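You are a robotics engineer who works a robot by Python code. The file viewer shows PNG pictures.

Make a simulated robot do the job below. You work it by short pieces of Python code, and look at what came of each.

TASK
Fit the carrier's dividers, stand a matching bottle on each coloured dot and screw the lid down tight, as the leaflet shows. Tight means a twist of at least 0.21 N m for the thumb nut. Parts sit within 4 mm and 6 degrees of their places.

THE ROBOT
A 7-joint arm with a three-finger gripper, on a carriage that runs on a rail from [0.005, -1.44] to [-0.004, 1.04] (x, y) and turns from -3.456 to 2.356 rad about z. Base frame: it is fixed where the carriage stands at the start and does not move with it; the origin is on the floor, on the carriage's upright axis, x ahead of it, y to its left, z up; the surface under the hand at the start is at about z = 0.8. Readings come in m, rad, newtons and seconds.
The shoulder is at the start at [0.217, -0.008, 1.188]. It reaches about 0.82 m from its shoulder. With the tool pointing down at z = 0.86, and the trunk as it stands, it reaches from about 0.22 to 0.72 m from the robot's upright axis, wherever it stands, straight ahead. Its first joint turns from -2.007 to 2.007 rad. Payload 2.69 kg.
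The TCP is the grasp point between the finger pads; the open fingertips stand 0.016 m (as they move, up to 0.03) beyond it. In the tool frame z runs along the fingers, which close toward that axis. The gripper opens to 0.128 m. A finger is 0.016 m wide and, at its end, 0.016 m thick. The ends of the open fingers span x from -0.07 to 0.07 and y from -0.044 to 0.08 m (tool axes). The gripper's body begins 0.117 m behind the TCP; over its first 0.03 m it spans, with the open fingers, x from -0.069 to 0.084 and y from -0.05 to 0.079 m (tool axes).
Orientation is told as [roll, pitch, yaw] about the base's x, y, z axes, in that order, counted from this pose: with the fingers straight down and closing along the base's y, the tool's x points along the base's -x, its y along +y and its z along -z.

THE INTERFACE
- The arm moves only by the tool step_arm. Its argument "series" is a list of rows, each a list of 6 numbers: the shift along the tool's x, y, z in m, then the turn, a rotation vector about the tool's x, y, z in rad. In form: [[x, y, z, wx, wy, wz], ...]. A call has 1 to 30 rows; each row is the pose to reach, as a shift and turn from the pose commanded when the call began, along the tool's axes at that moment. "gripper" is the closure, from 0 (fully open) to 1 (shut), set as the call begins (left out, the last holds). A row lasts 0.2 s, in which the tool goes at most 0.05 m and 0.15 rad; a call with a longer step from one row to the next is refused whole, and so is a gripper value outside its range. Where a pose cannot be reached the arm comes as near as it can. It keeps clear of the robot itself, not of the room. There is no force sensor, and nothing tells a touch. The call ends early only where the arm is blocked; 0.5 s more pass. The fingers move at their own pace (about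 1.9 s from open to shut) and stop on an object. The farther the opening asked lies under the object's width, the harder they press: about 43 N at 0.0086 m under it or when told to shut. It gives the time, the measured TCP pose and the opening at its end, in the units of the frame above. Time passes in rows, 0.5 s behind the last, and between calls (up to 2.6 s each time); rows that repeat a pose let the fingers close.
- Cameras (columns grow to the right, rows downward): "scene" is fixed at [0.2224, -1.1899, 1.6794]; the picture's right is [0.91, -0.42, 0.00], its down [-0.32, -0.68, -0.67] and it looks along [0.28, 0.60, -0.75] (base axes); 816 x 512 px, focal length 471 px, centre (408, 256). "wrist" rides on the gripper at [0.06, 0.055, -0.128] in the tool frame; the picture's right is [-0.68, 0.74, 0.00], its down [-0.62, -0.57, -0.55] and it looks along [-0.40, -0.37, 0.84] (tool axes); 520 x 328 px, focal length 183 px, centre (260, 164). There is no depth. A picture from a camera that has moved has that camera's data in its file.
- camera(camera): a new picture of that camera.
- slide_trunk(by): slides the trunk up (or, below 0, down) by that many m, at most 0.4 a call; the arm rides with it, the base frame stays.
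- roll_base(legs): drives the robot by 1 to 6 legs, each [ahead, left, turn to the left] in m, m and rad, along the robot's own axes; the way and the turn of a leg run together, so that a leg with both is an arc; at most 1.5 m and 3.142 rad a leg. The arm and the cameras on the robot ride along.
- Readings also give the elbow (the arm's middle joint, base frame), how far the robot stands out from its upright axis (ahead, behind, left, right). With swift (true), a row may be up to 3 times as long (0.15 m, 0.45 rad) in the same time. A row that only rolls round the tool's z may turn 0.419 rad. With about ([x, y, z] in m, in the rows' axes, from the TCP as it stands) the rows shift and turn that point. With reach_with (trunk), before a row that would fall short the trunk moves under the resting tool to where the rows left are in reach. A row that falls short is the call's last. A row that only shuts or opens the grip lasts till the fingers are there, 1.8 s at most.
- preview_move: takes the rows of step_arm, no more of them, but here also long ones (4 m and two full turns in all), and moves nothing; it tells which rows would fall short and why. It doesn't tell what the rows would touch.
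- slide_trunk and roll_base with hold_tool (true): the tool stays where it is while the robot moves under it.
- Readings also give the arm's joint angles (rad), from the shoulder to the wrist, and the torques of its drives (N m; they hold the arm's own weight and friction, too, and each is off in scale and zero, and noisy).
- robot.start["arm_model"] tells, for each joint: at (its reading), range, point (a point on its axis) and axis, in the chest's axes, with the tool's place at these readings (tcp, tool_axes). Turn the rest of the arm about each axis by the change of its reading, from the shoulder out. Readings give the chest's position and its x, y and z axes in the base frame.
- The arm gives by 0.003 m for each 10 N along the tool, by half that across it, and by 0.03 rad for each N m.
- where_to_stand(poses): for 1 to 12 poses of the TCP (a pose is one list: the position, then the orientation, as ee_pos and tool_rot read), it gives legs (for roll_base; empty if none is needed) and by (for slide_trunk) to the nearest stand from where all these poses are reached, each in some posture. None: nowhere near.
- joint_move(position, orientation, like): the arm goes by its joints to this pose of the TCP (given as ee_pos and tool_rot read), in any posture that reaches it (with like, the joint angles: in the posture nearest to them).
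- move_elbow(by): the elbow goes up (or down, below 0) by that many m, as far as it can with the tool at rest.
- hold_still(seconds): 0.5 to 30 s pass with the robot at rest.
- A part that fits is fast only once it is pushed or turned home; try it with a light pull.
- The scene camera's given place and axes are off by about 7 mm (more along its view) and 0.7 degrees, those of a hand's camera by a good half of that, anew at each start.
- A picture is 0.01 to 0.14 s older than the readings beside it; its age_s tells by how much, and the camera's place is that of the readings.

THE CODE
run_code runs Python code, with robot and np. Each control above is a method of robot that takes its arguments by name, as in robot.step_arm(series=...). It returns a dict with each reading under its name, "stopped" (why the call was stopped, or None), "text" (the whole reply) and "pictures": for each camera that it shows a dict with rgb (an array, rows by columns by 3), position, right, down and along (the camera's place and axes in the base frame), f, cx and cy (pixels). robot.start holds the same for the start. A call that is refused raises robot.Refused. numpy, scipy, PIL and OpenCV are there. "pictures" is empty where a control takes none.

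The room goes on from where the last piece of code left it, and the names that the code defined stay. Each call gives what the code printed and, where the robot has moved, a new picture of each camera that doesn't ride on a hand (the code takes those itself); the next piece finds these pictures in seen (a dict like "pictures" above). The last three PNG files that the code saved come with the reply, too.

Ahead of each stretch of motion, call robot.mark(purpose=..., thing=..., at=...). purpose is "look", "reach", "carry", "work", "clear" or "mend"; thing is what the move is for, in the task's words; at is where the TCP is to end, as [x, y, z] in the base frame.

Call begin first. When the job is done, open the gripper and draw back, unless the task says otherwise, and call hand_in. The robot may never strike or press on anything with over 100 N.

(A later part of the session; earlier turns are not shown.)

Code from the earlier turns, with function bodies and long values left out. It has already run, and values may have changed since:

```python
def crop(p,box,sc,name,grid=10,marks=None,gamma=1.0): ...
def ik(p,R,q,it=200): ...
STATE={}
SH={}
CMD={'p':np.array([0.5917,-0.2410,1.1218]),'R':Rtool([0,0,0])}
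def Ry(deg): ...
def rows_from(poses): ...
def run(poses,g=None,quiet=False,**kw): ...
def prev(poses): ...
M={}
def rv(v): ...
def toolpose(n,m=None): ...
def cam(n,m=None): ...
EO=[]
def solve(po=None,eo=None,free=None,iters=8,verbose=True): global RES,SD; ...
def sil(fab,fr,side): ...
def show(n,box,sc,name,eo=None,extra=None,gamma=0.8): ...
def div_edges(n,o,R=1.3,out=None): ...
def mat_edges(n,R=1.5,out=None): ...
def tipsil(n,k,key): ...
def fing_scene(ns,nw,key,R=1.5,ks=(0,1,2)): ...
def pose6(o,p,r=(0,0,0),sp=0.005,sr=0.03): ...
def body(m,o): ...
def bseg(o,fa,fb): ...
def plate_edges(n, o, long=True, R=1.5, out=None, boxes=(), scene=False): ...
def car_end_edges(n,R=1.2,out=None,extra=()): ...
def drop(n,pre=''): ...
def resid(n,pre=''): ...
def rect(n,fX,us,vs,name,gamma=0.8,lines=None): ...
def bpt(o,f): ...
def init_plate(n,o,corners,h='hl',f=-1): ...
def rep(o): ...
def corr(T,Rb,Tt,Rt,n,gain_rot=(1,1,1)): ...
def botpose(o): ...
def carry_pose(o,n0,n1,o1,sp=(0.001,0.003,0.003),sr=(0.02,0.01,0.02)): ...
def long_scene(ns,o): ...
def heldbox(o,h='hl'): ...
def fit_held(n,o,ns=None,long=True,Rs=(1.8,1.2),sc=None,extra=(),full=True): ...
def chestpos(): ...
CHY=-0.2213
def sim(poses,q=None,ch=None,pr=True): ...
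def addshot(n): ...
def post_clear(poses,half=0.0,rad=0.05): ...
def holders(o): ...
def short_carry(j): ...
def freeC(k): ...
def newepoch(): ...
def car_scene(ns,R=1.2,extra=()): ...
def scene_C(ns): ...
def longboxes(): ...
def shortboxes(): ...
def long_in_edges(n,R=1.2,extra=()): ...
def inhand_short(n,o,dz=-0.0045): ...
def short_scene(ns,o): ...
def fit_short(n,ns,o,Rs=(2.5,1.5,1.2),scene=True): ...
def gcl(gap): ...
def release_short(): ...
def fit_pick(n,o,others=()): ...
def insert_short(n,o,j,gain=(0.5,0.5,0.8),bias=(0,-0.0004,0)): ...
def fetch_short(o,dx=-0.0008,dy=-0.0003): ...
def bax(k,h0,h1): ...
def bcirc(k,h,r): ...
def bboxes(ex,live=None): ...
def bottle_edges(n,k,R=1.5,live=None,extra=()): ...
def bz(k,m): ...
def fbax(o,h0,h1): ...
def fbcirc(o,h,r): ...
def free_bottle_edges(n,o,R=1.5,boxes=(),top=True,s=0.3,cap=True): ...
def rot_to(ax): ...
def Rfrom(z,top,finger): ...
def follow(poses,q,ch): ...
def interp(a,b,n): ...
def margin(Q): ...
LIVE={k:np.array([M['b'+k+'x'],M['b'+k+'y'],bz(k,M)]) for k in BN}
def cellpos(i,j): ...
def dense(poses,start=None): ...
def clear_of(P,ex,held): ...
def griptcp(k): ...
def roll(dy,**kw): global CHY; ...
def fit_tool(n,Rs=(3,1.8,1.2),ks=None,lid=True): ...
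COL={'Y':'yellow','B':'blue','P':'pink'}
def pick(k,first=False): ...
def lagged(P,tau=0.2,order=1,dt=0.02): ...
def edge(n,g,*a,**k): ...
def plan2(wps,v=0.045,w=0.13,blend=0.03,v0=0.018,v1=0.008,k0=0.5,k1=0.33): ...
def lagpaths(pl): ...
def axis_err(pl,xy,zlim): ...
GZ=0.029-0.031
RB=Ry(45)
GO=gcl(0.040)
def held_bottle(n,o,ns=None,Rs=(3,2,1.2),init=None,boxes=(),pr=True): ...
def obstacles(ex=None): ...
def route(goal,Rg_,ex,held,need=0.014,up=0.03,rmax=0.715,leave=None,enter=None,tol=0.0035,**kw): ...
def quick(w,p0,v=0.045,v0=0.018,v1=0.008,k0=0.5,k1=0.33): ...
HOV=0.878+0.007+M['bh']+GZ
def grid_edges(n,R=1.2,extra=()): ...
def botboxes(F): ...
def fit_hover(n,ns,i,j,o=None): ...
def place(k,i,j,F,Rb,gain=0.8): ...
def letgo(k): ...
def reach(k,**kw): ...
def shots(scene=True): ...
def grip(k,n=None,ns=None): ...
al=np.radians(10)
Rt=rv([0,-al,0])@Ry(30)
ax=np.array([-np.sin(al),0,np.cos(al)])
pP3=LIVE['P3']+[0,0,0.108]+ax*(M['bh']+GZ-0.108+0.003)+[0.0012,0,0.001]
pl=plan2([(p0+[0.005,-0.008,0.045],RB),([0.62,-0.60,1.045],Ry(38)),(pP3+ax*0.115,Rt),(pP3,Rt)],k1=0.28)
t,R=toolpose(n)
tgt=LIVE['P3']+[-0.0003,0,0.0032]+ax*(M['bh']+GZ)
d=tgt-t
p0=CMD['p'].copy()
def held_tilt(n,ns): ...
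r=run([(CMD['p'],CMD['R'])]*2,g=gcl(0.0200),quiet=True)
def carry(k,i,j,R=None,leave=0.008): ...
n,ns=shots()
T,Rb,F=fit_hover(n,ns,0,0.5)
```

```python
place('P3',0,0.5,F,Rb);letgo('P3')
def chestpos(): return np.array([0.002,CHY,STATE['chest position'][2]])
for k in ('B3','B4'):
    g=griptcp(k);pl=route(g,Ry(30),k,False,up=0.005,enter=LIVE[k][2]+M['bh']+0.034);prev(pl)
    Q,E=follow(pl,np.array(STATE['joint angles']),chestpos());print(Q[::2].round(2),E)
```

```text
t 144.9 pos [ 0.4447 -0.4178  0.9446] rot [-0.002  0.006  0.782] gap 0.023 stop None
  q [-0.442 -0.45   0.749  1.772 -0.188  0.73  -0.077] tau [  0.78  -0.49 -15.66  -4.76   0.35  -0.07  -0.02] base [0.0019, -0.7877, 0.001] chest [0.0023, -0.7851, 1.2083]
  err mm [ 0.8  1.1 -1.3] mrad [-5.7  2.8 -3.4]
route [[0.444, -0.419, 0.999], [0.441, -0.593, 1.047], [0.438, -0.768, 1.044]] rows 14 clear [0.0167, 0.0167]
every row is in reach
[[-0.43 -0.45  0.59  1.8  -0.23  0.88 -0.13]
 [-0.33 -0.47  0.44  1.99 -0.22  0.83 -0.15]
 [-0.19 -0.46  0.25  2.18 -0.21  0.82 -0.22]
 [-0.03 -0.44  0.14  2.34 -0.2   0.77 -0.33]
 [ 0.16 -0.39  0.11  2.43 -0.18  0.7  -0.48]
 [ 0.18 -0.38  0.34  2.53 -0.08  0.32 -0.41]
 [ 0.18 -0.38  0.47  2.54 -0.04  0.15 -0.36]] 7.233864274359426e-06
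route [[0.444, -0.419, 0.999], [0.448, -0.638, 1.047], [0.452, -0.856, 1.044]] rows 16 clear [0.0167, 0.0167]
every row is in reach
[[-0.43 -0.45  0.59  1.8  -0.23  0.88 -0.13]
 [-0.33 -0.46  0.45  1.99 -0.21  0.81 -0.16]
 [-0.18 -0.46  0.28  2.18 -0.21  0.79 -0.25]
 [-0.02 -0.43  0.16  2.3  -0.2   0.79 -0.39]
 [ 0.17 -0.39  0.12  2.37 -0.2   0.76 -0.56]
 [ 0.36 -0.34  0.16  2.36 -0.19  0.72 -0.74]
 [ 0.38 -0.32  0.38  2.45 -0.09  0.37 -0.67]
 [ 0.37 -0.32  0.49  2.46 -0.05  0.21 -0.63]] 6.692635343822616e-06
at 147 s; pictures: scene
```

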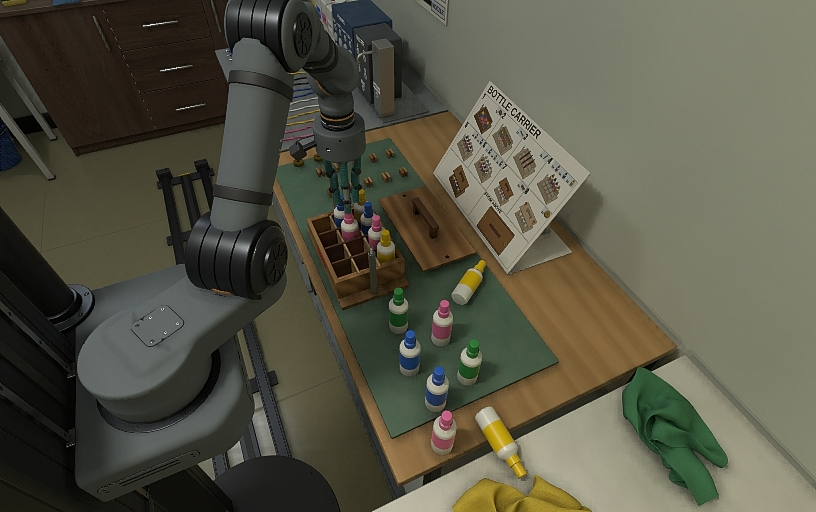

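```python
def reach(k,R=None,**kw):
    R=RB if R is None else R
    g=griptcp(k);robot.mark(purpose='reach',thing=COL[k[0]]+' bottle',at=list(g))
    pl=route(g,R,k,False,up=0.005,enter=LIVE[k][2]+M['bh']+0.034,**kw)
    t=robot.preview_move(series=rows_from(pl))['text'];assert t.startswith('every row'),t
    r=run(pl,g=GO);assert np.linalg.norm(np.array(r['ee_pos'])-g)<0.004
reach('B4',Ry(15));grip('B4')
carry('B4',0,-1.5,Ry(15));n,ns=shots();T,Rb,F=fit_hover(n,ns,0,-1.5)
show(n,(130,0,400,230),4,'c.png')
```

```text
route [[0.444, -0.419, 0.999], [0.448, -0.638, 1.047], [0.452, -0.856, 1.044]] rows 16 clear [0.0167, 0.0167]
t 150.4 pos [ 0.4519 -0.8545  0.9337] rot [0.003 0.001 0.266] gap 0.0407 stop None
  q [ 0.34  -0.262  0.524  2.475 -0.035  0.164 -0.389] tau [  1.71   0.37 -10.35  -2.43   0.32   0.    -0.07] base [0.0019, -0.7877, 0.001] chest [0.0022, -0.7852, 1.2083]
  err mm [-0.4  1.7  0.1] mrad [2.6 1.7 4.2]
tool [ 0.4523 -0.8547  0.9331] minus cmd mm [-0.   1.4 -0.5] rot [0.8 1.7 4.1]
h40 cap-tool mm [ 1.1 -1.3  1.8] tilt mrad [ 9. -3.] foot [ 0.4521 -0.8556  0.8084]
neck-tool [ 0.  -1.4] [ 0.8 -1.2]
gap 0.0228
route [[0.453, -0.857, 1.054], [0.448, -0.687, 1.154], [0.444, -0.518, 1.151]] rows 17 clear [0.008, 0.0081]
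every row is in reach
t 154.8 pos [ 0.4441 -0.5185  1.0103] rot [ 0.    -0.001  0.257] gap 0.0228 stop None
  q [-0.344 -0.396  0.421  2.075 -0.194  0.749  0.29 ] tau [  0.62  -0.05 -13.13  -5.5    0.36   0.06  -0.07] base [0.0019, -0.7877, 0.001] chest [0.0023, -0.7851, 1.2083]
  err mm [ 0.4 -0.5 -0.3] mrad [ 0.3 -1.  -4.8]
h41 cap-tool mm [ 0.4 -0.2  2.1] tilt mrad [ 6. -8.] foot [ 0.4449 -0.5165  0.8861]
C [ 0.4437 -0.443  -0.001 ] tool-cmd [1.7 0.7 0. ] cell-foot mm [ -1.3  -1.5 -65.5]
at 155 s; pictures: scene, c.png
```

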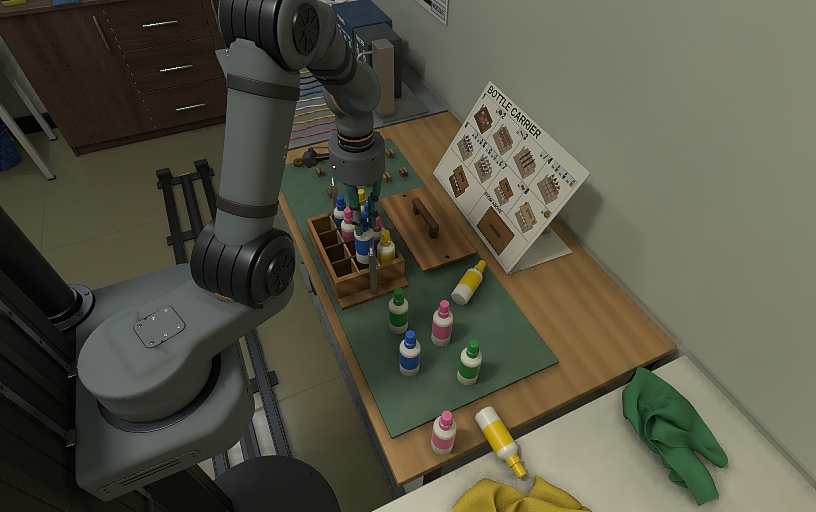

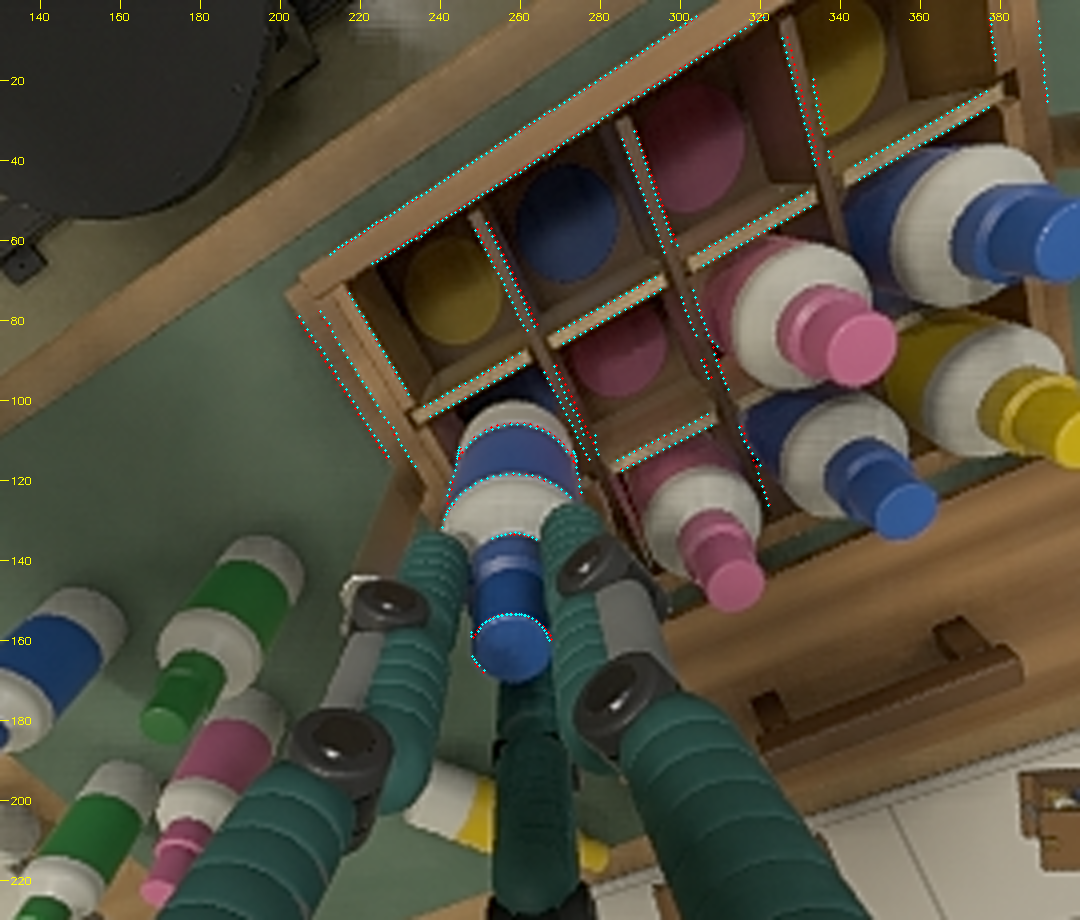

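```python
place('B4',0,-1.5,F,Rb);letgo('B4')
reach('P2',Ry(-15));grip('P2')
carry('P2',0,-0.5,Ry(-15));n,ns=shots();T,Rb,F=fit_hover(n,ns,0,-0.5)
show(n,(130,0,400,230),4,'c.png')
```

```text
t 156.3 pos [ 0.4428 -0.5187  0.9449] rot [ 0.    -0.001  0.257] gap 0.0228 stop None
  q [-0.339 -0.401  0.6    2.131 -0.119  0.475  0.365] tau [  1.51  -0.31 -13.66  -3.73   0.4    0.03  -0.02] base [0.0019, -0.7877, 0.001] chest [0.0021, -0.7851, 1.2083]
  err mm [ 0.3  0.3 -0.5] mrad [ 0.3 -1.  -4.8]
route [[0.442, -0.519, 1.028], [0.485, -0.626, 1.047], [0.528, -0.733, 1.044]] rows 11 clear [0.0066, 0.0066]
t 160.8 pos [ 0.5281 -0.7313  0.9331] rot [-0.004 -0.001 -0.261] gap 0.0402 stop None
  q [-0.009 -0.159  0.632  2.149 -0.122  0.421  0.342] tau [  1.52   0.02 -13.51  -3.38   0.42  -0.01  -0.07] base [0.0019, -0.7877, 0.001] chest [0.002, -0.7853, 1.2083]
  err mm [ 0.1  1.4 -0.5] mrad [-4.1  0.1  0.8]
tool [ 0.5283 -0.7322  0.9332] minus cmd mm [ 0.3  0.5 -0.4] rot [-6.1  0.5 -0.7]
h42 cap-tool mm [-0.1 -1.   2.3] tilt mrad [ 3. -6.] foot [ 0.5278 -0.7324  0.8089]
neck-tool [-0.3 -0.5] [-0.2 -0.8]
gap 0.0223
route [[0.528, -0.733, 0.979], [0.514, -0.591, 1.124], [0.444, -0.468, 1.121]] rows 14 clear [0.008, 0.0081]
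every row is in reach
t 164.9 pos [ 0.4446 -0.4687  1.0107] rot [-0.002  0.005 -0.263] gap 0.0229 stop None
  q [-0.48  -0.307  0.494  1.943 -0.211  0.826  0.834] tau [  1.45   0.45 -14.36  -5.69   0.37   0.05  -0.13] base [0.0019, -0.7877, 0.001] chest [0.0023, -0.785, 1.2083]
  err mm [ 0.9 -0.7  0.1] mrad [-0.6  5.3 -1.2]
h43 cap-tool mm [ 0.3 -0.6  1.7] tilt mrad [11. -7.] foot [ 0.4432 -0.4671  0.8848]
C [ 0.4438 -0.4431 -0.0014] tool-cmd [ 0.6  0.7 -0.9] cell-foot mm [  0.5  -1.  -64.1]
at 165 s; pictures: scene, c.png
```

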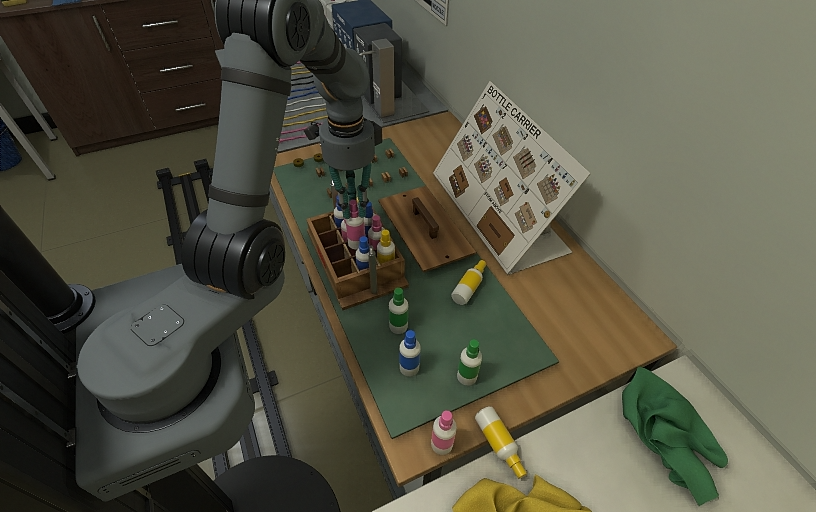

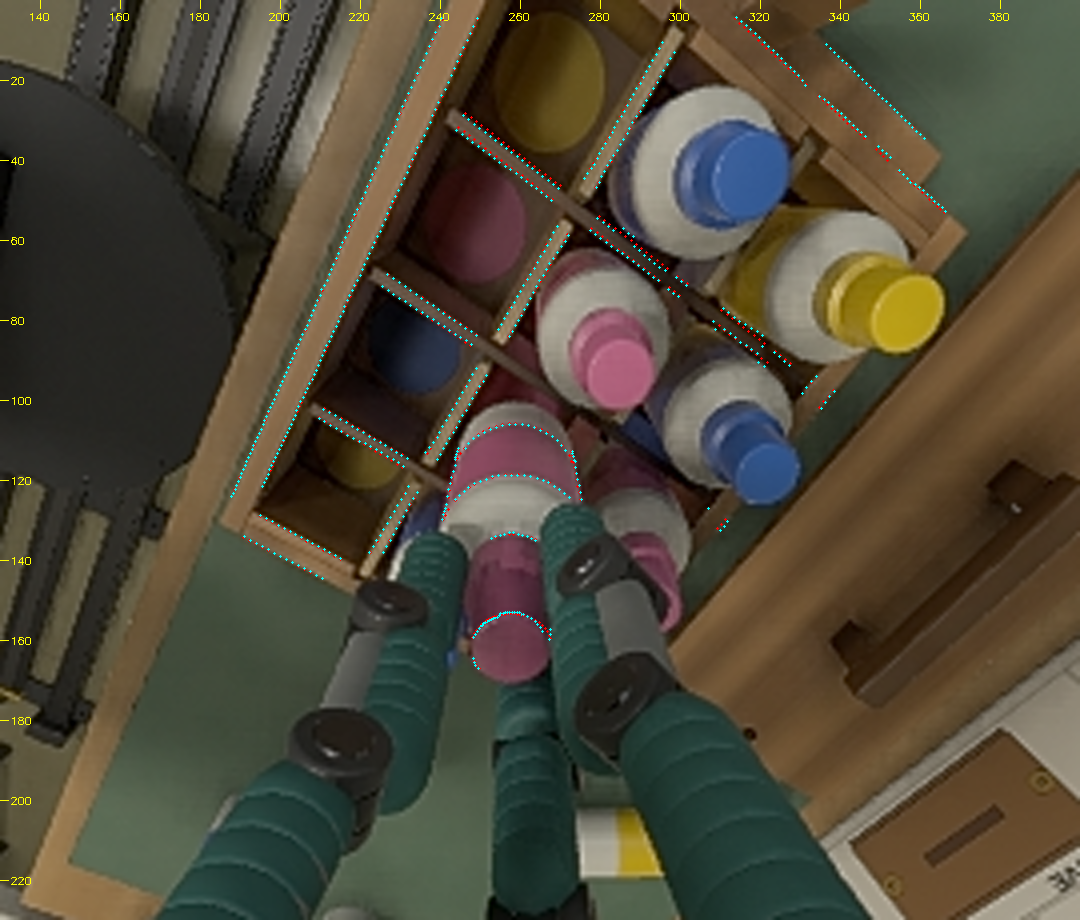

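```python
place('P2',0,-0.5,F,Rb);letgo('P2')
n,ns=shots()
def refit_lying(o,views):
    for R_ in (2,1.2):
        EO.clear()
        for v in views: free_bottle_edges(v,o,R_,top=v[0]=='W')
        solve([],None,free=lambda k:k.startswith(o+'.'),verbose=False)
    T,Rb=body(M,o);print('cap',T,'axis',Rb[:,2]);return T,Rb[:,2]
T1,a1=refit_lying('Y1L',[ns,'W27','W21'])
a1=a1*[1,1,0];a1/=np.linalg.norm(a1)
def Rpitch(az,th):
    h=np.array([np.cos(np.radians(az)),np.sin(np.radians(az)),0]);th=np.radians(th);z=h*np.sin(th)-np.array([0,0,np.cos(th)]);top=h*np.cos(th)+np.array([0,0,np.sin(th)])
    return Rfrom(z,top,0)
az1=np.degrees(np.arctan2(a1[1],a1[0]));pk1=np.r_[(T1-a1*0.0161)[:2],0.845];print(az1,pk1)
def tcp_for(foot,R): return foot+R[:,1]*(M['bh']-0.0149)-R[:,2]*0.016
q=np.array(STATE['joint angles']);ch=chestpos()
Q,E=follow(interp((CMD['p'],CMD['R']),(pk1+[0,0,0.1],Rpitch(az1,0)),10)+[(pk1,Rpitch(az1,0))],q,ch);print('pick',Q[-1].round(2),E)
for yb in (-1.0,-1.05,-1.1,-1.15):
  for az in (52,58,62):
    mid=(np.array([0.47,-0.57,1.07]),Rpitch(45,0))
    Q1,E1=follow(interp((pk1,Rpitch(az1,0)),mid,10),Q[-1],ch);q=Q1[-1]
    for s in np.linspace(0,1,6)[1:]: q,e=ik(mid[0]-[0.002,CHY+(yb-CHY)*s,1.208],mid[1],q)
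    Rf=Rpitch(az,90);pf=tcp_for(cellpos(-1,1.5),Rf)
    path=interp(mid,(pf+[0,0,0.18],Rf),16)+interp((pf+[0,0,0.18],Rf),(pf,Rf),4)
    Q2,E2=follow(path,q,np.array([0.002,yb,1.208]))
    print(yb,az,round(e,4),round(E2,4),'end',Q2[-1].round(2),'margin',margin(Q2).min().round(2),'step',np.abs(np.diff(Q2,axis=0)).max(0).round(2))
```

```text
t 166.5 pos [ 0.4434 -0.4693  0.945 ] rot [-0.002  0.005 -0.263] gap 0.0229 stop None
  q [-0.476 -0.309  0.656  1.99  -0.143  0.578  0.897] tau [  0.56   0.12 -14.45  -5.27   0.38  -0.01  -0.02] base [0.0019, -0.7877, 0.001] chest [0.0021, -0.7853, 1.2083]
  err mm [-0.5 -0.6 -1.8] mrad [-0.6  5.3 -1.2]
cap [ 0.7104 -0.5982  0.8285] axis [ 0.8295  0.5584 -0.0087]
33.94908499612825 [ 0.6971 -0.6072  0.845 ]
pick [-0.27  0.    1.39  0.76 -0.31  1.15  0.94] 9.13321488464103e-06
-1.0 52 0.0 0.0 end [-1.9   1.    1.6   1.55  0.61 -1.92  2.19] margin 0.0 step [0.3  0.4  0.16 0.15 0.16 0.21 0.2 ]
-1.0 58 0.0 0.0 end [-1.57  0.66  1.59  1.71  0.64 -2.15  2.3 ] margin 0.19 step [0.16 0.21 0.16 0.16 0.11 0.23 0.13]
-1.0 62 0.0 0.0 end [-1.12  0.05  1.59  1.81  0.84 -2.31  2.42] margin 0.13 step [0.06 0.06 0.17 0.17 0.1  0.24 0.09]
-1.05 52 0.0 0.018 end [-1.87  0.88  1.63  1.35  0.6  -1.69  2.07] margin 0.0 step [0.48 0.63 0.16 0.17 0.53 0.22 0.41]
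-1.05 58 0.0 0.0 end [-1.86  0.95  1.63  1.36  0.41 -1.7   2.1 ] margin 0.0 step [0.33 0.45 0.15 0.17 0.17 0.22 0.22]
-1.05 62 0.0 0.0 end [-1.56  0.62  1.6   1.52  0.46 -1.88  2.18] margin 0.35 step [0.22 0.3  0.16 0.17 0.11 0.22 0.15]
-1.1 52 0.0049 0.3186 end [-0.19 -1.35  2.28  0.03 -2.35  0.75  3.  ] margin 0.0 step [0.2  0.28 0.13 0.05 0.21 0.14 0.2 ]
-1.1 58 0.0049 0.4735 end [ 0.47 -1.9   2.37  0.03 -1.98  0.34  3.  ] margin 0.0 step [0.2  0.29 0.14 0.05 0.26 0.14 0.26]
-1.1 62 0.0049 0.4852 end [ 0.57 -1.98  2.37  0.03 -1.84  0.24  3.  ] margin 0.0 step [0.21 0.29 0.14 0.05 0.3  0.15 0.31]
-1.15 52 0.0351 0.3428 end [-0.5  -0.99  2.3   0.03 -2.4   0.69  3.  ] margin 0.0 step [0.27 0.38 0.13 0.2  0.21 0.13 0.2 ]
-1.15 58 0.0351 0.4686 end [ 0.11 -1.57  2.37  0.03 -2.04  0.36  3.  ] margin 0.0 step [0.3  0.41 0.14 0.23 0.25 0.14 0.25]
-1.15 62 0.0351 0.4822 end [ 0.22 -1.66  2.37  0.03 -1.89  0.27  3.  ] margin 0.0 step [0.32 0.43 0.14 0.23 0.28 0.14 0.29]
at 168 s; pictures: scene
```

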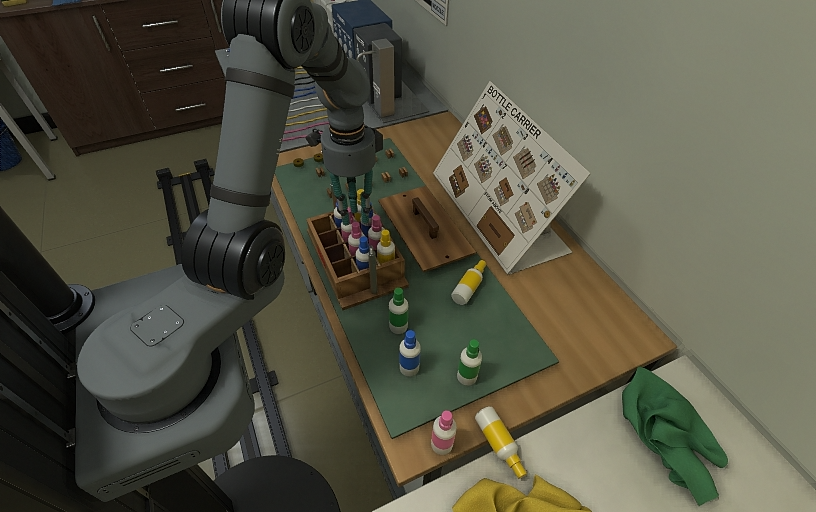

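```python
R1=Rpitch(az1,0);robot.mark(purpose='mend',thing='yellow bottle',at=list(pk1))
pl=route(pk1+[0,0,0.045],R1,'Y1',False,up=0.005,rmax=0.72);prev(pl)
r=run(pl,g=gcl(0.044))
n,ns=shots();fit_tool(n)
T1,a1=refit_lying('Y1L',[n,'W27','W21','S44'])
t,R=toolpose(n);print('cap in tool',R.T@(T1-t),'axis',R.T@a1)
show(n,(130,0,400,230),5,'c.png')
```

```text
route [[0.444, -0.469, 1.0], [0.57, -0.538, 1.003], [0.697, -0.607, 0.91]] rows 11 clear [0.0175, 0.0175]
every row is in reach
t 171.2 pos [ 0.6976 -0.6086  0.8887] rot [-0.005  0.    -0.979] gap 0.0435 stop None
  q [-0.271 -0.002  1.279  0.824 -0.342  1.227  0.916] tau [  0.57   0.11 -21.07  -6.64   0.39   0.01  -0.04] base [0.0019, -0.7877, 0.001] chest [0.0021, -0.7853, 1.2083]
  err mm [ 0.5 -1.4 -1.3] mrad [-2.8  4.1 -0.7]
tool [ 0.6974 -0.6077  0.8888] minus cmd mm [ 0.3 -0.6 -1.2] rot [-3.8  4.5 -1.3]
cap [ 0.7106 -0.5981  0.8283] axis [ 0.8295  0.5584 -0.0081]
cap in tool [0.0007 0.0166 0.0603] axis [0.0013 1.     0.0023]
at 171 s; pictures: scene, c.png
```

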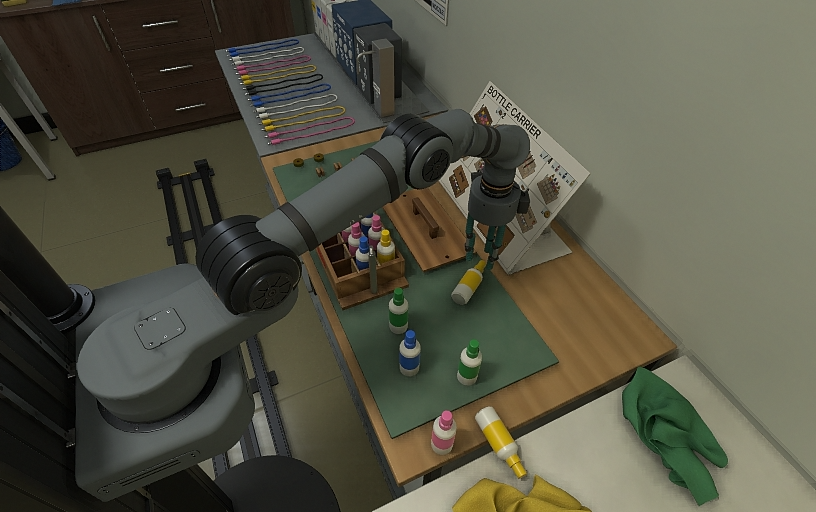

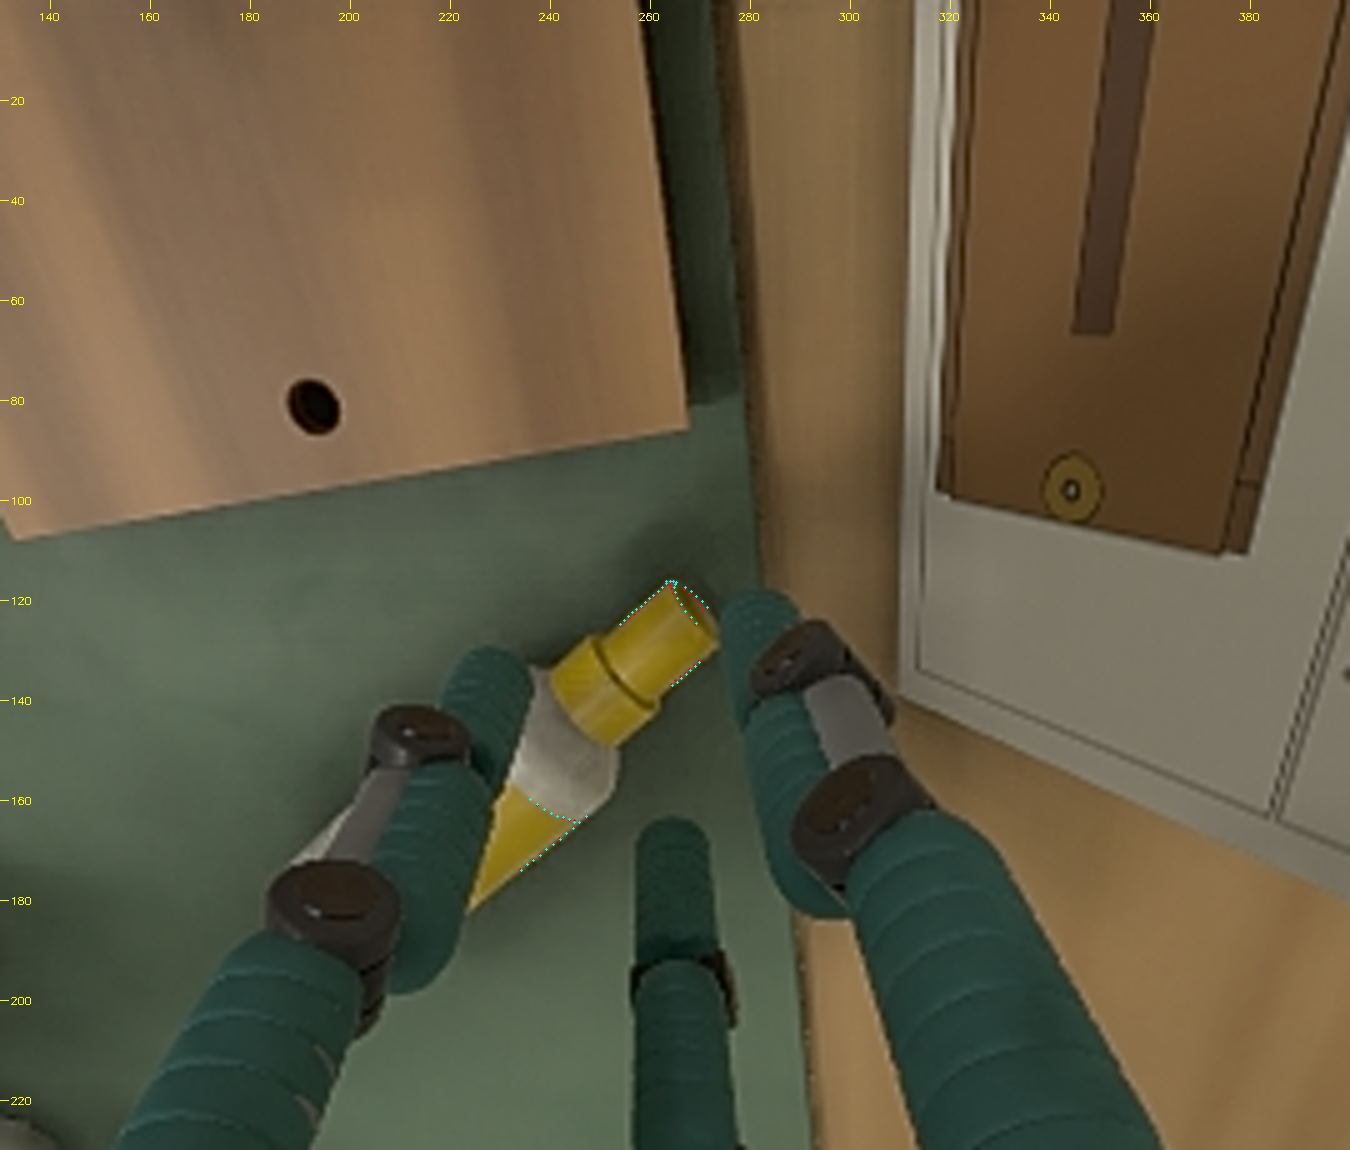

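```python
d=R@(R.T@(T1-t)-[0,0.0160,0.0158]);print(d)
p0=CMD['p'].copy()
r=run([(p0+d*np.array([1,1,s]),R1) for s in (0.25,0.55,0.8,0.95,1)])
na,_=shots(False)
r=run([(CMD['p'],CMD['R'])]*2,g=gcl(0.0255));
n,ns=shots()
def lying_in_hand(n,ns=None,Rs=(2.5,1.6,1.2),prior=None,boxes=()):
    t,R=toolpose(n);o='h'+n[1:]
    cap,axis=prior if prior else (np.array([0,0.0149,0.016]),np.array([0,1.,0]))
    a=R@axis;pose6(o,t+R@cap,rot_to(a) if a[2]<0.99999 else (0,0,0),(0.002,0.002,0.002),0.08);keep=list(EO)
    for R_ in Rs:
        EO.clear();free_bottle_edges(n,o,R_,boxes=boxes)
        c=cam(n);T,Rb=body(M,o);cl=Rb.T@(c['position']-T);an=np.arctan2(cl[1],cl[0])/2/np.pi
        edge(n,fbcirc(o,'hcol0','rcol'),o+'c0',an-.2,an+.2,R=R_,step=1,s=0.3)
        for sd_ in (-1,1): edge(n,sil(fbax(o,lambda m:0.002,lambda m:0.03),lambda m:m['rb'],sd_),o+'low',0,1,R=R_,mask=False,boxes=boxes,s=0.4,thr=12) if False else None
        if ns: free_bottle_edges(ns,o,min(R_,2),top=False,cap=False,boxes=boxes,s=0.35)
        solve([],None,free=lambda k:k.startswith(o+'.'),verbose=False)
    T,Rb=body(M,o);F=T-Rb[:,2]*M['bh'];print(o,'in tool: cap mm',(R.T@(T-t)*1000).round(1),'axis',R.T@Rb[:,2],'foot',F,'world axis',Rb[:,2]);EO[:0]=keep
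    return T,Rb,F
fit_tool(n);T,Rb,F=lying_in_hand(n,ns)
show(n,(150,90,340,240),7,'c.png');crop(SH[na],(150,90,340,240),5,'a.png',20,gamma=0.8);show(ns,(430,210,530,320),8,'b.png')
```

```text
[-0.      0.0007 -0.0446]
t 172.4 pos [ 0.6985 -0.6076  0.8444] rot [-0.007 -0.001 -0.979] gap 0.0435 stop None
  q [-0.274  0.     1.4    0.747 -0.325  1.175  0.934] tau [  1.53   0.53 -21.47  -6.28   0.35  -0.03  -0.08] base [0.0019, -0.7877, 0.001] chest [0.0021, -0.7852, 1.2083]
  err mm [ 1.5 -1.2 -1. ] mrad [-4.7  5.3 -0.7]
t 173.4 pos [ 0.6968 -0.6059  0.8453] rot [-0.006 -0.001 -0.978] gap 0.028 stop None
  q [-0.274  0.     1.405  0.738 -0.326  1.178  0.932] tau [  1.22   0.36 -21.08  -6.19   0.31   0.15  -0.07] base [0.0019, -0.7877, 0.001] chest [0.0022, -0.7852, 1.2083]
  err mm [-0.2  0.5 -0.1] mrad [-4.2  4.4  0.3]
tool [ 0.6978 -0.6062  0.8444] minus cmd mm [ 0.8  0.2 -1. ] rot [-4.1  4.2  0.4]
h47 in tool: cap mm [ 0.4 13.5 15.7] axis [ 0.0067  0.9999 -0.0076] foot [ 0.6041 -0.6698  0.8285] world axis [0.8256 0.5643 0.0018]
at 173 s; pictures: scene, c.png, a.png, b.png
```

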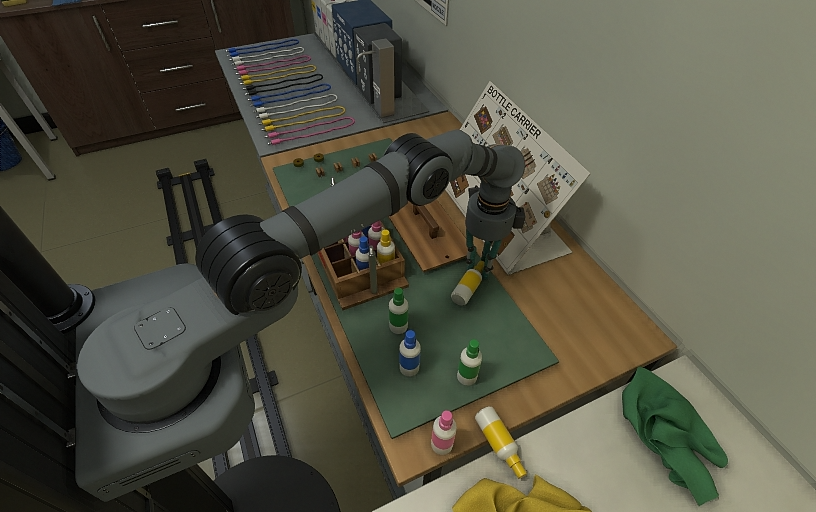

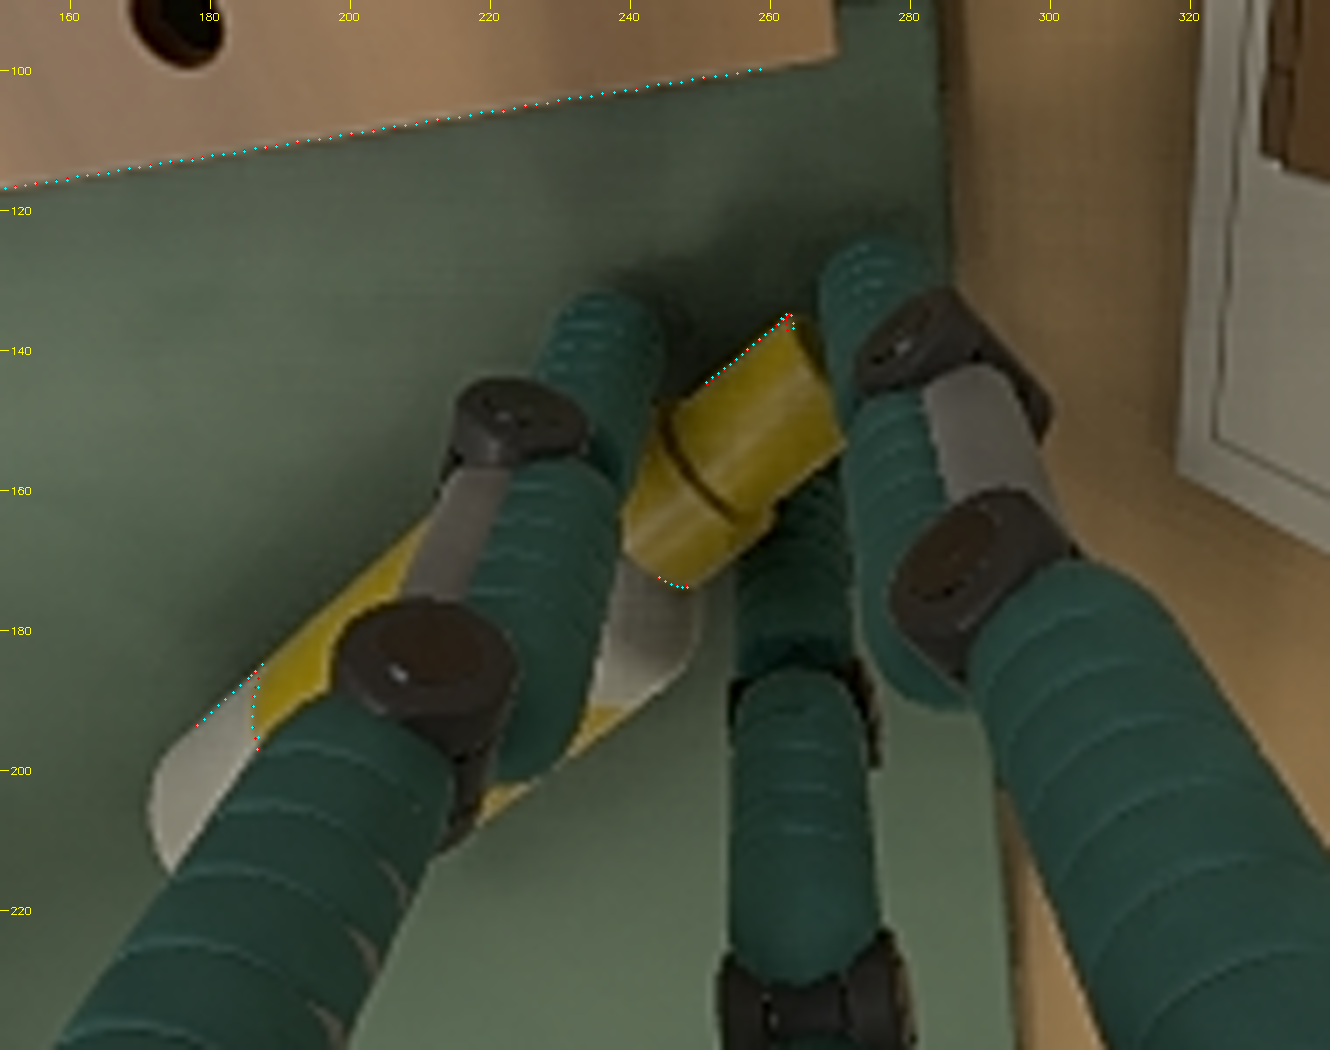

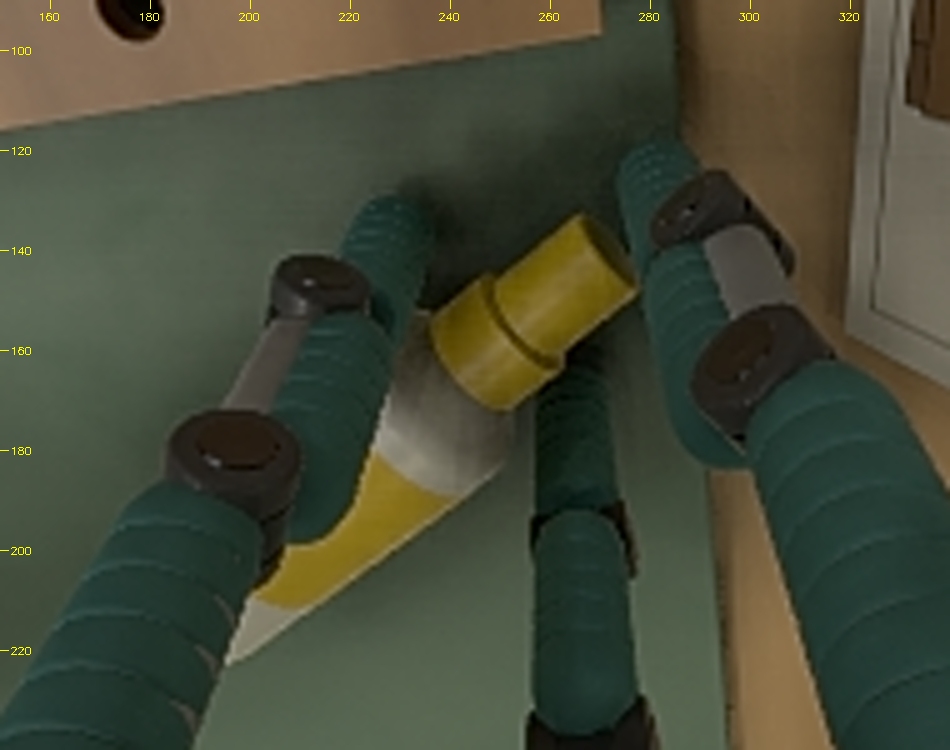

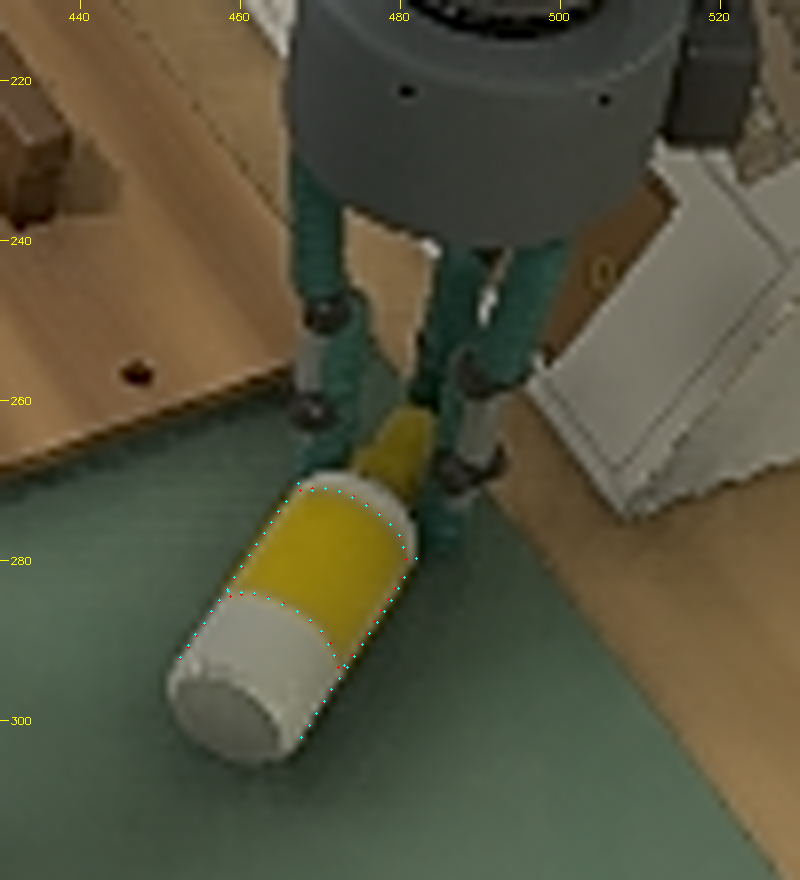

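```python
robot.mark(purpose='mend',thing='yellow bottle',at=list(tcp_for(cellpos(-1,1.5),Rpitch(62,90))))
p0=CMD['p'].copy()
r=run([(p0+[-0.02*(z/0.06)**3,0,z],R1) for z in (0,0,0.004,0.016,0.036,0.055,0.06)],g=gcl(0.0222))
n,ns=shots();fit_tool(n);T,Rb,F=lying_in_hand(n,ns,prior=(np.array([0,0.0135,0.0157]),np.array([0,1.,0])),Rs=(4,3,2,1.2))
show(n,(150,90,340,240),7,'c.png');show(ns,(430,190,530,320),8,'b.png')
```

```text
t 175.7 pos [ 0.677  -0.6069  0.9037] rot [-0.003 -0.001 -0.978] gap 0.0272 stop None
  q [-0.284  0.002  1.141  1.07  -0.297  1.091  0.967] tau [  1.78   0.02 -20.57  -6.81   0.19   0.16  -0.11] base [0.0019, -0.7877, 0.001] chest [0.0024, -0.7851, 1.2083]
  err mm [-0.  -0.5 -1.7] mrad [-2.5  1.9  0.3]
tool [ 0.6771 -0.6061  0.9038] minus cmd mm [ 0.   0.4 -1.7] rot [-2.9  2.1  0.1]
h48 in tool: cap mm [ 0.2 13.4 15.6] axis [ 0.0045  1.     -0.0057] foot [ 0.5833 -0.6696  0.8878] world axis [0.827  0.5623 0.0024]
at 176 s; pictures: scene, c.png, b.png
```

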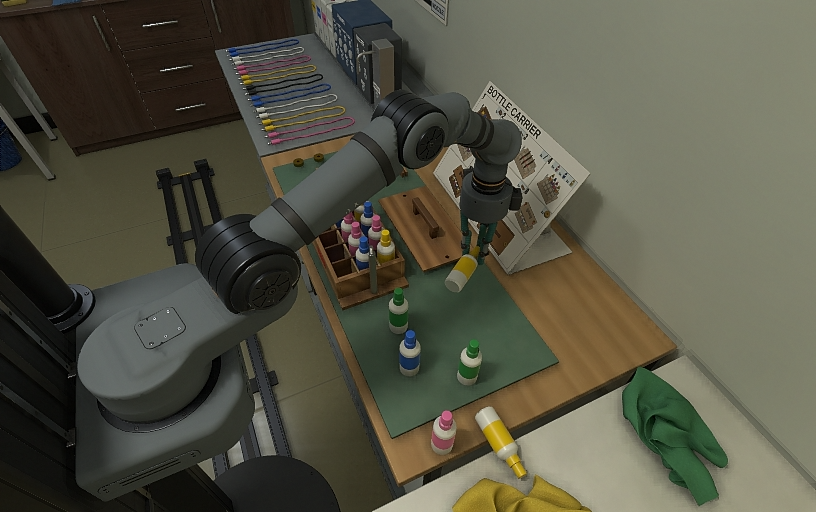

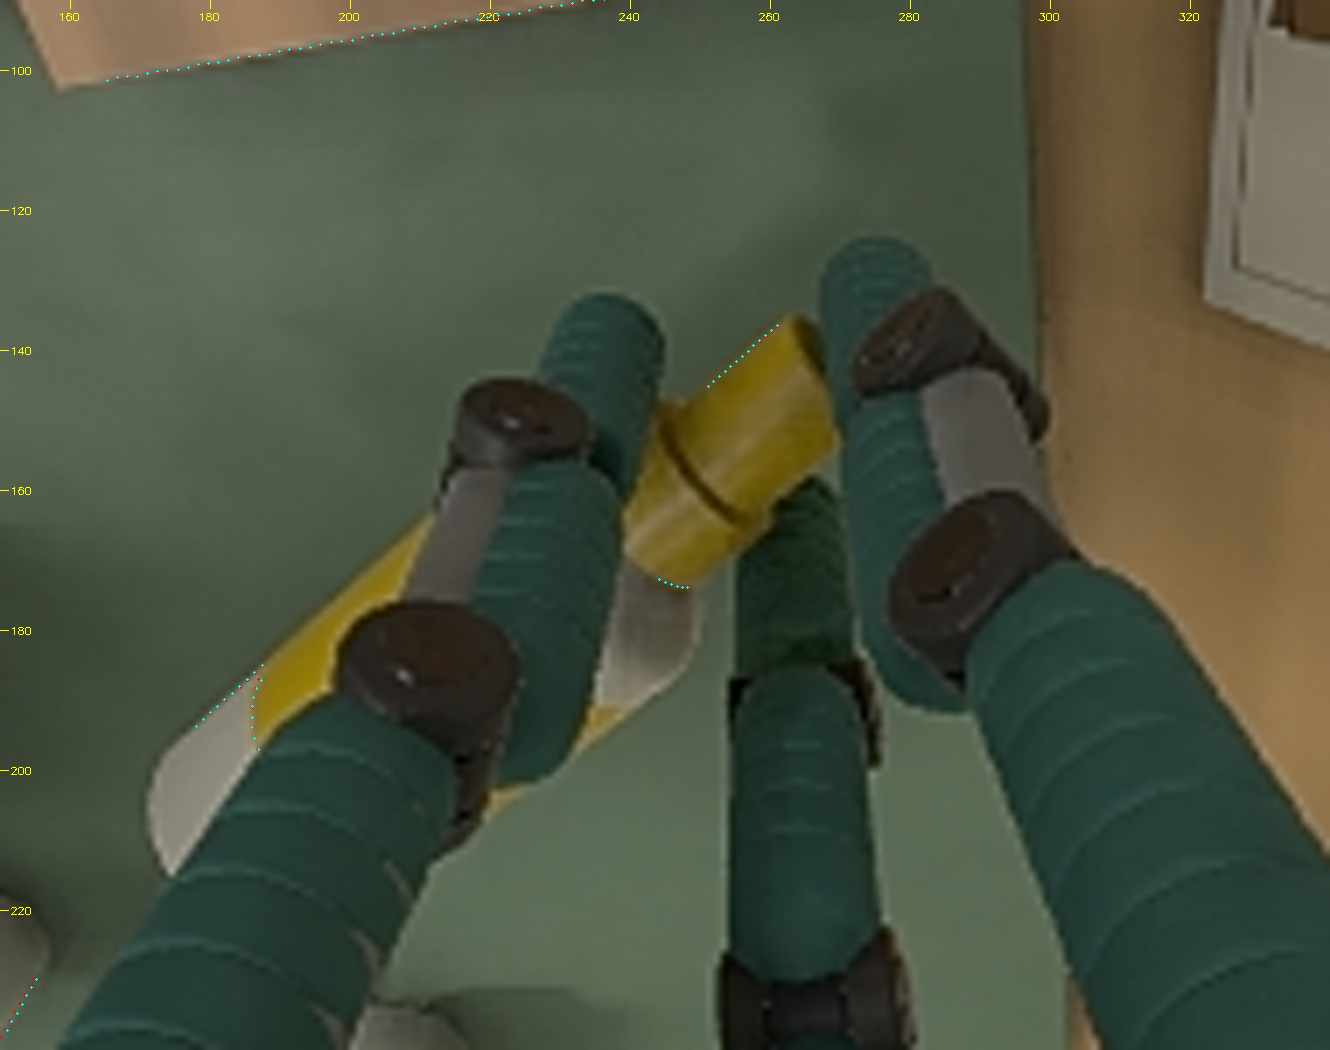

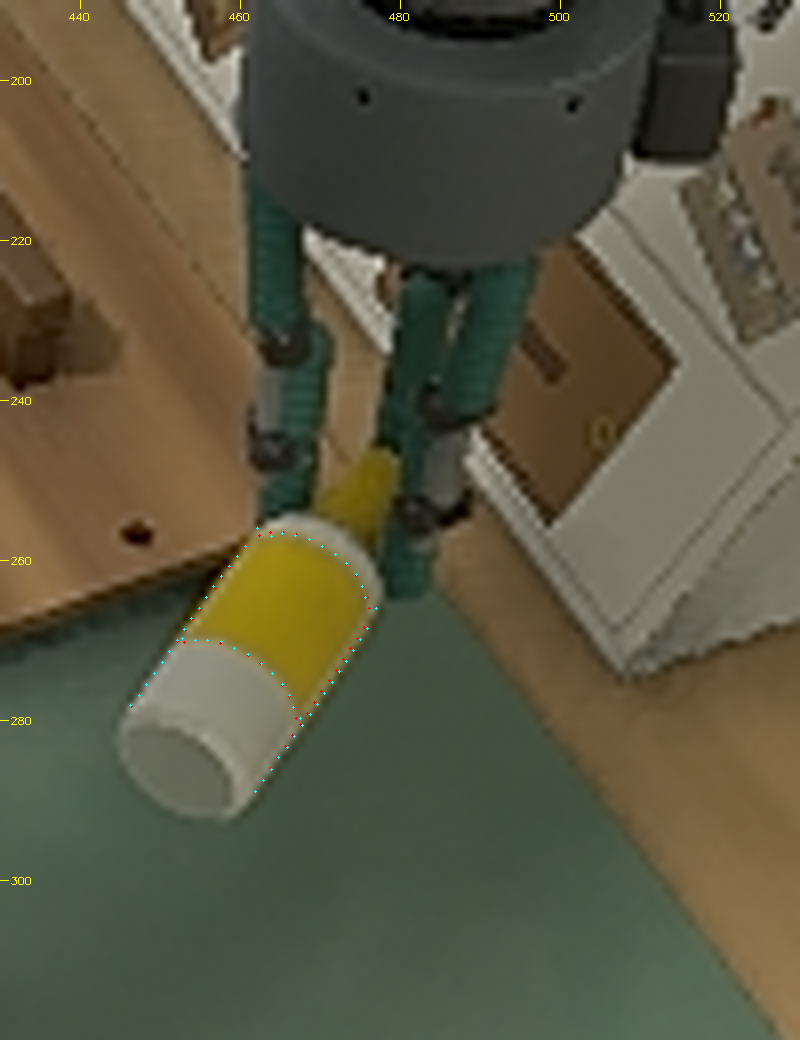

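```python
INH=(np.array([0.0002,0.0134,0.0156]),np.array([0.0045,1,-0.0057]))
mid=(np.array([0.475,-0.57,1.075]),Rpitch(52,0))
pl=plan2([([0.645,-0.60,1.04],R1),mid],blend=0.04,k1=0.5);prev(pl)
r=run(pl)
r=roll(-1.05-CHY,hold_tool=True);print(np.array(r['ee_pos'])-CMD['p'],r['text'][:200],CHY)
n,ns=shots();e=fit_tool(n,ks=['G1','G2','B3'])
show(n,(0,0,520,328),3,'c.png')
```

```text
every row is in reach
t 178.0 pos [ 0.4748 -0.5707  1.0739] rot [-0.005  0.004 -0.663] gap 0.0272 stop None
  q [-0.393 -0.129  0.262  2.004 -0.276  1.031  0.911] tau [  0.82   0.36 -11.16  -6.77   0.18   0.07  -0.02] base [0.0019, -0.7877, 0.001] chest [0.0021, -0.7852, 1.2083]
  err mm [-0.2 -0.7 -1.1] mrad [-1.5  6.2  0.2]
moved [[ 0.0003  0.0042  0.0004]
 [ 0.0017 -0.263  -0.0013]
 [-0.0001  0.0041  0.0019]] None
t 183.9 pos [ 0.4751 -0.5665  1.0743] rot [-0.006  0.002 -0.666] gap 0.0272 stop None
  q [-0.764 -0.127  0.867  0.906 -0.49   1.642  1.065] tau [  0.64   0.36 -19.84  -6.97   0.21   0.05   0.  ] base [0.0023, -1.0517, 0.001] chest [0.0038, -1.0482, 1.207]
[ 0.0001  0.0035 -0.0007] t: 183.9
ee_pos: [0.4751, -0.5665, 1.0743]
tool_rot: [-0.006, 0.002, -0.666]
finger_gap: 0.0272
joint angles: [-0.764, -0.127, 0.867, 0.906, -0.49, 1.642, 1.065]
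joint torques: [0.64, 0.36, -19.84, -6 -1.0479
tool [ 0.4749 -0.5666  1.074 ] minus cmd mm [-0.1  3.4 -1. ] rot [-3.6  5.6 -2.7]
at 184 s; pictures: scene, c.png
```

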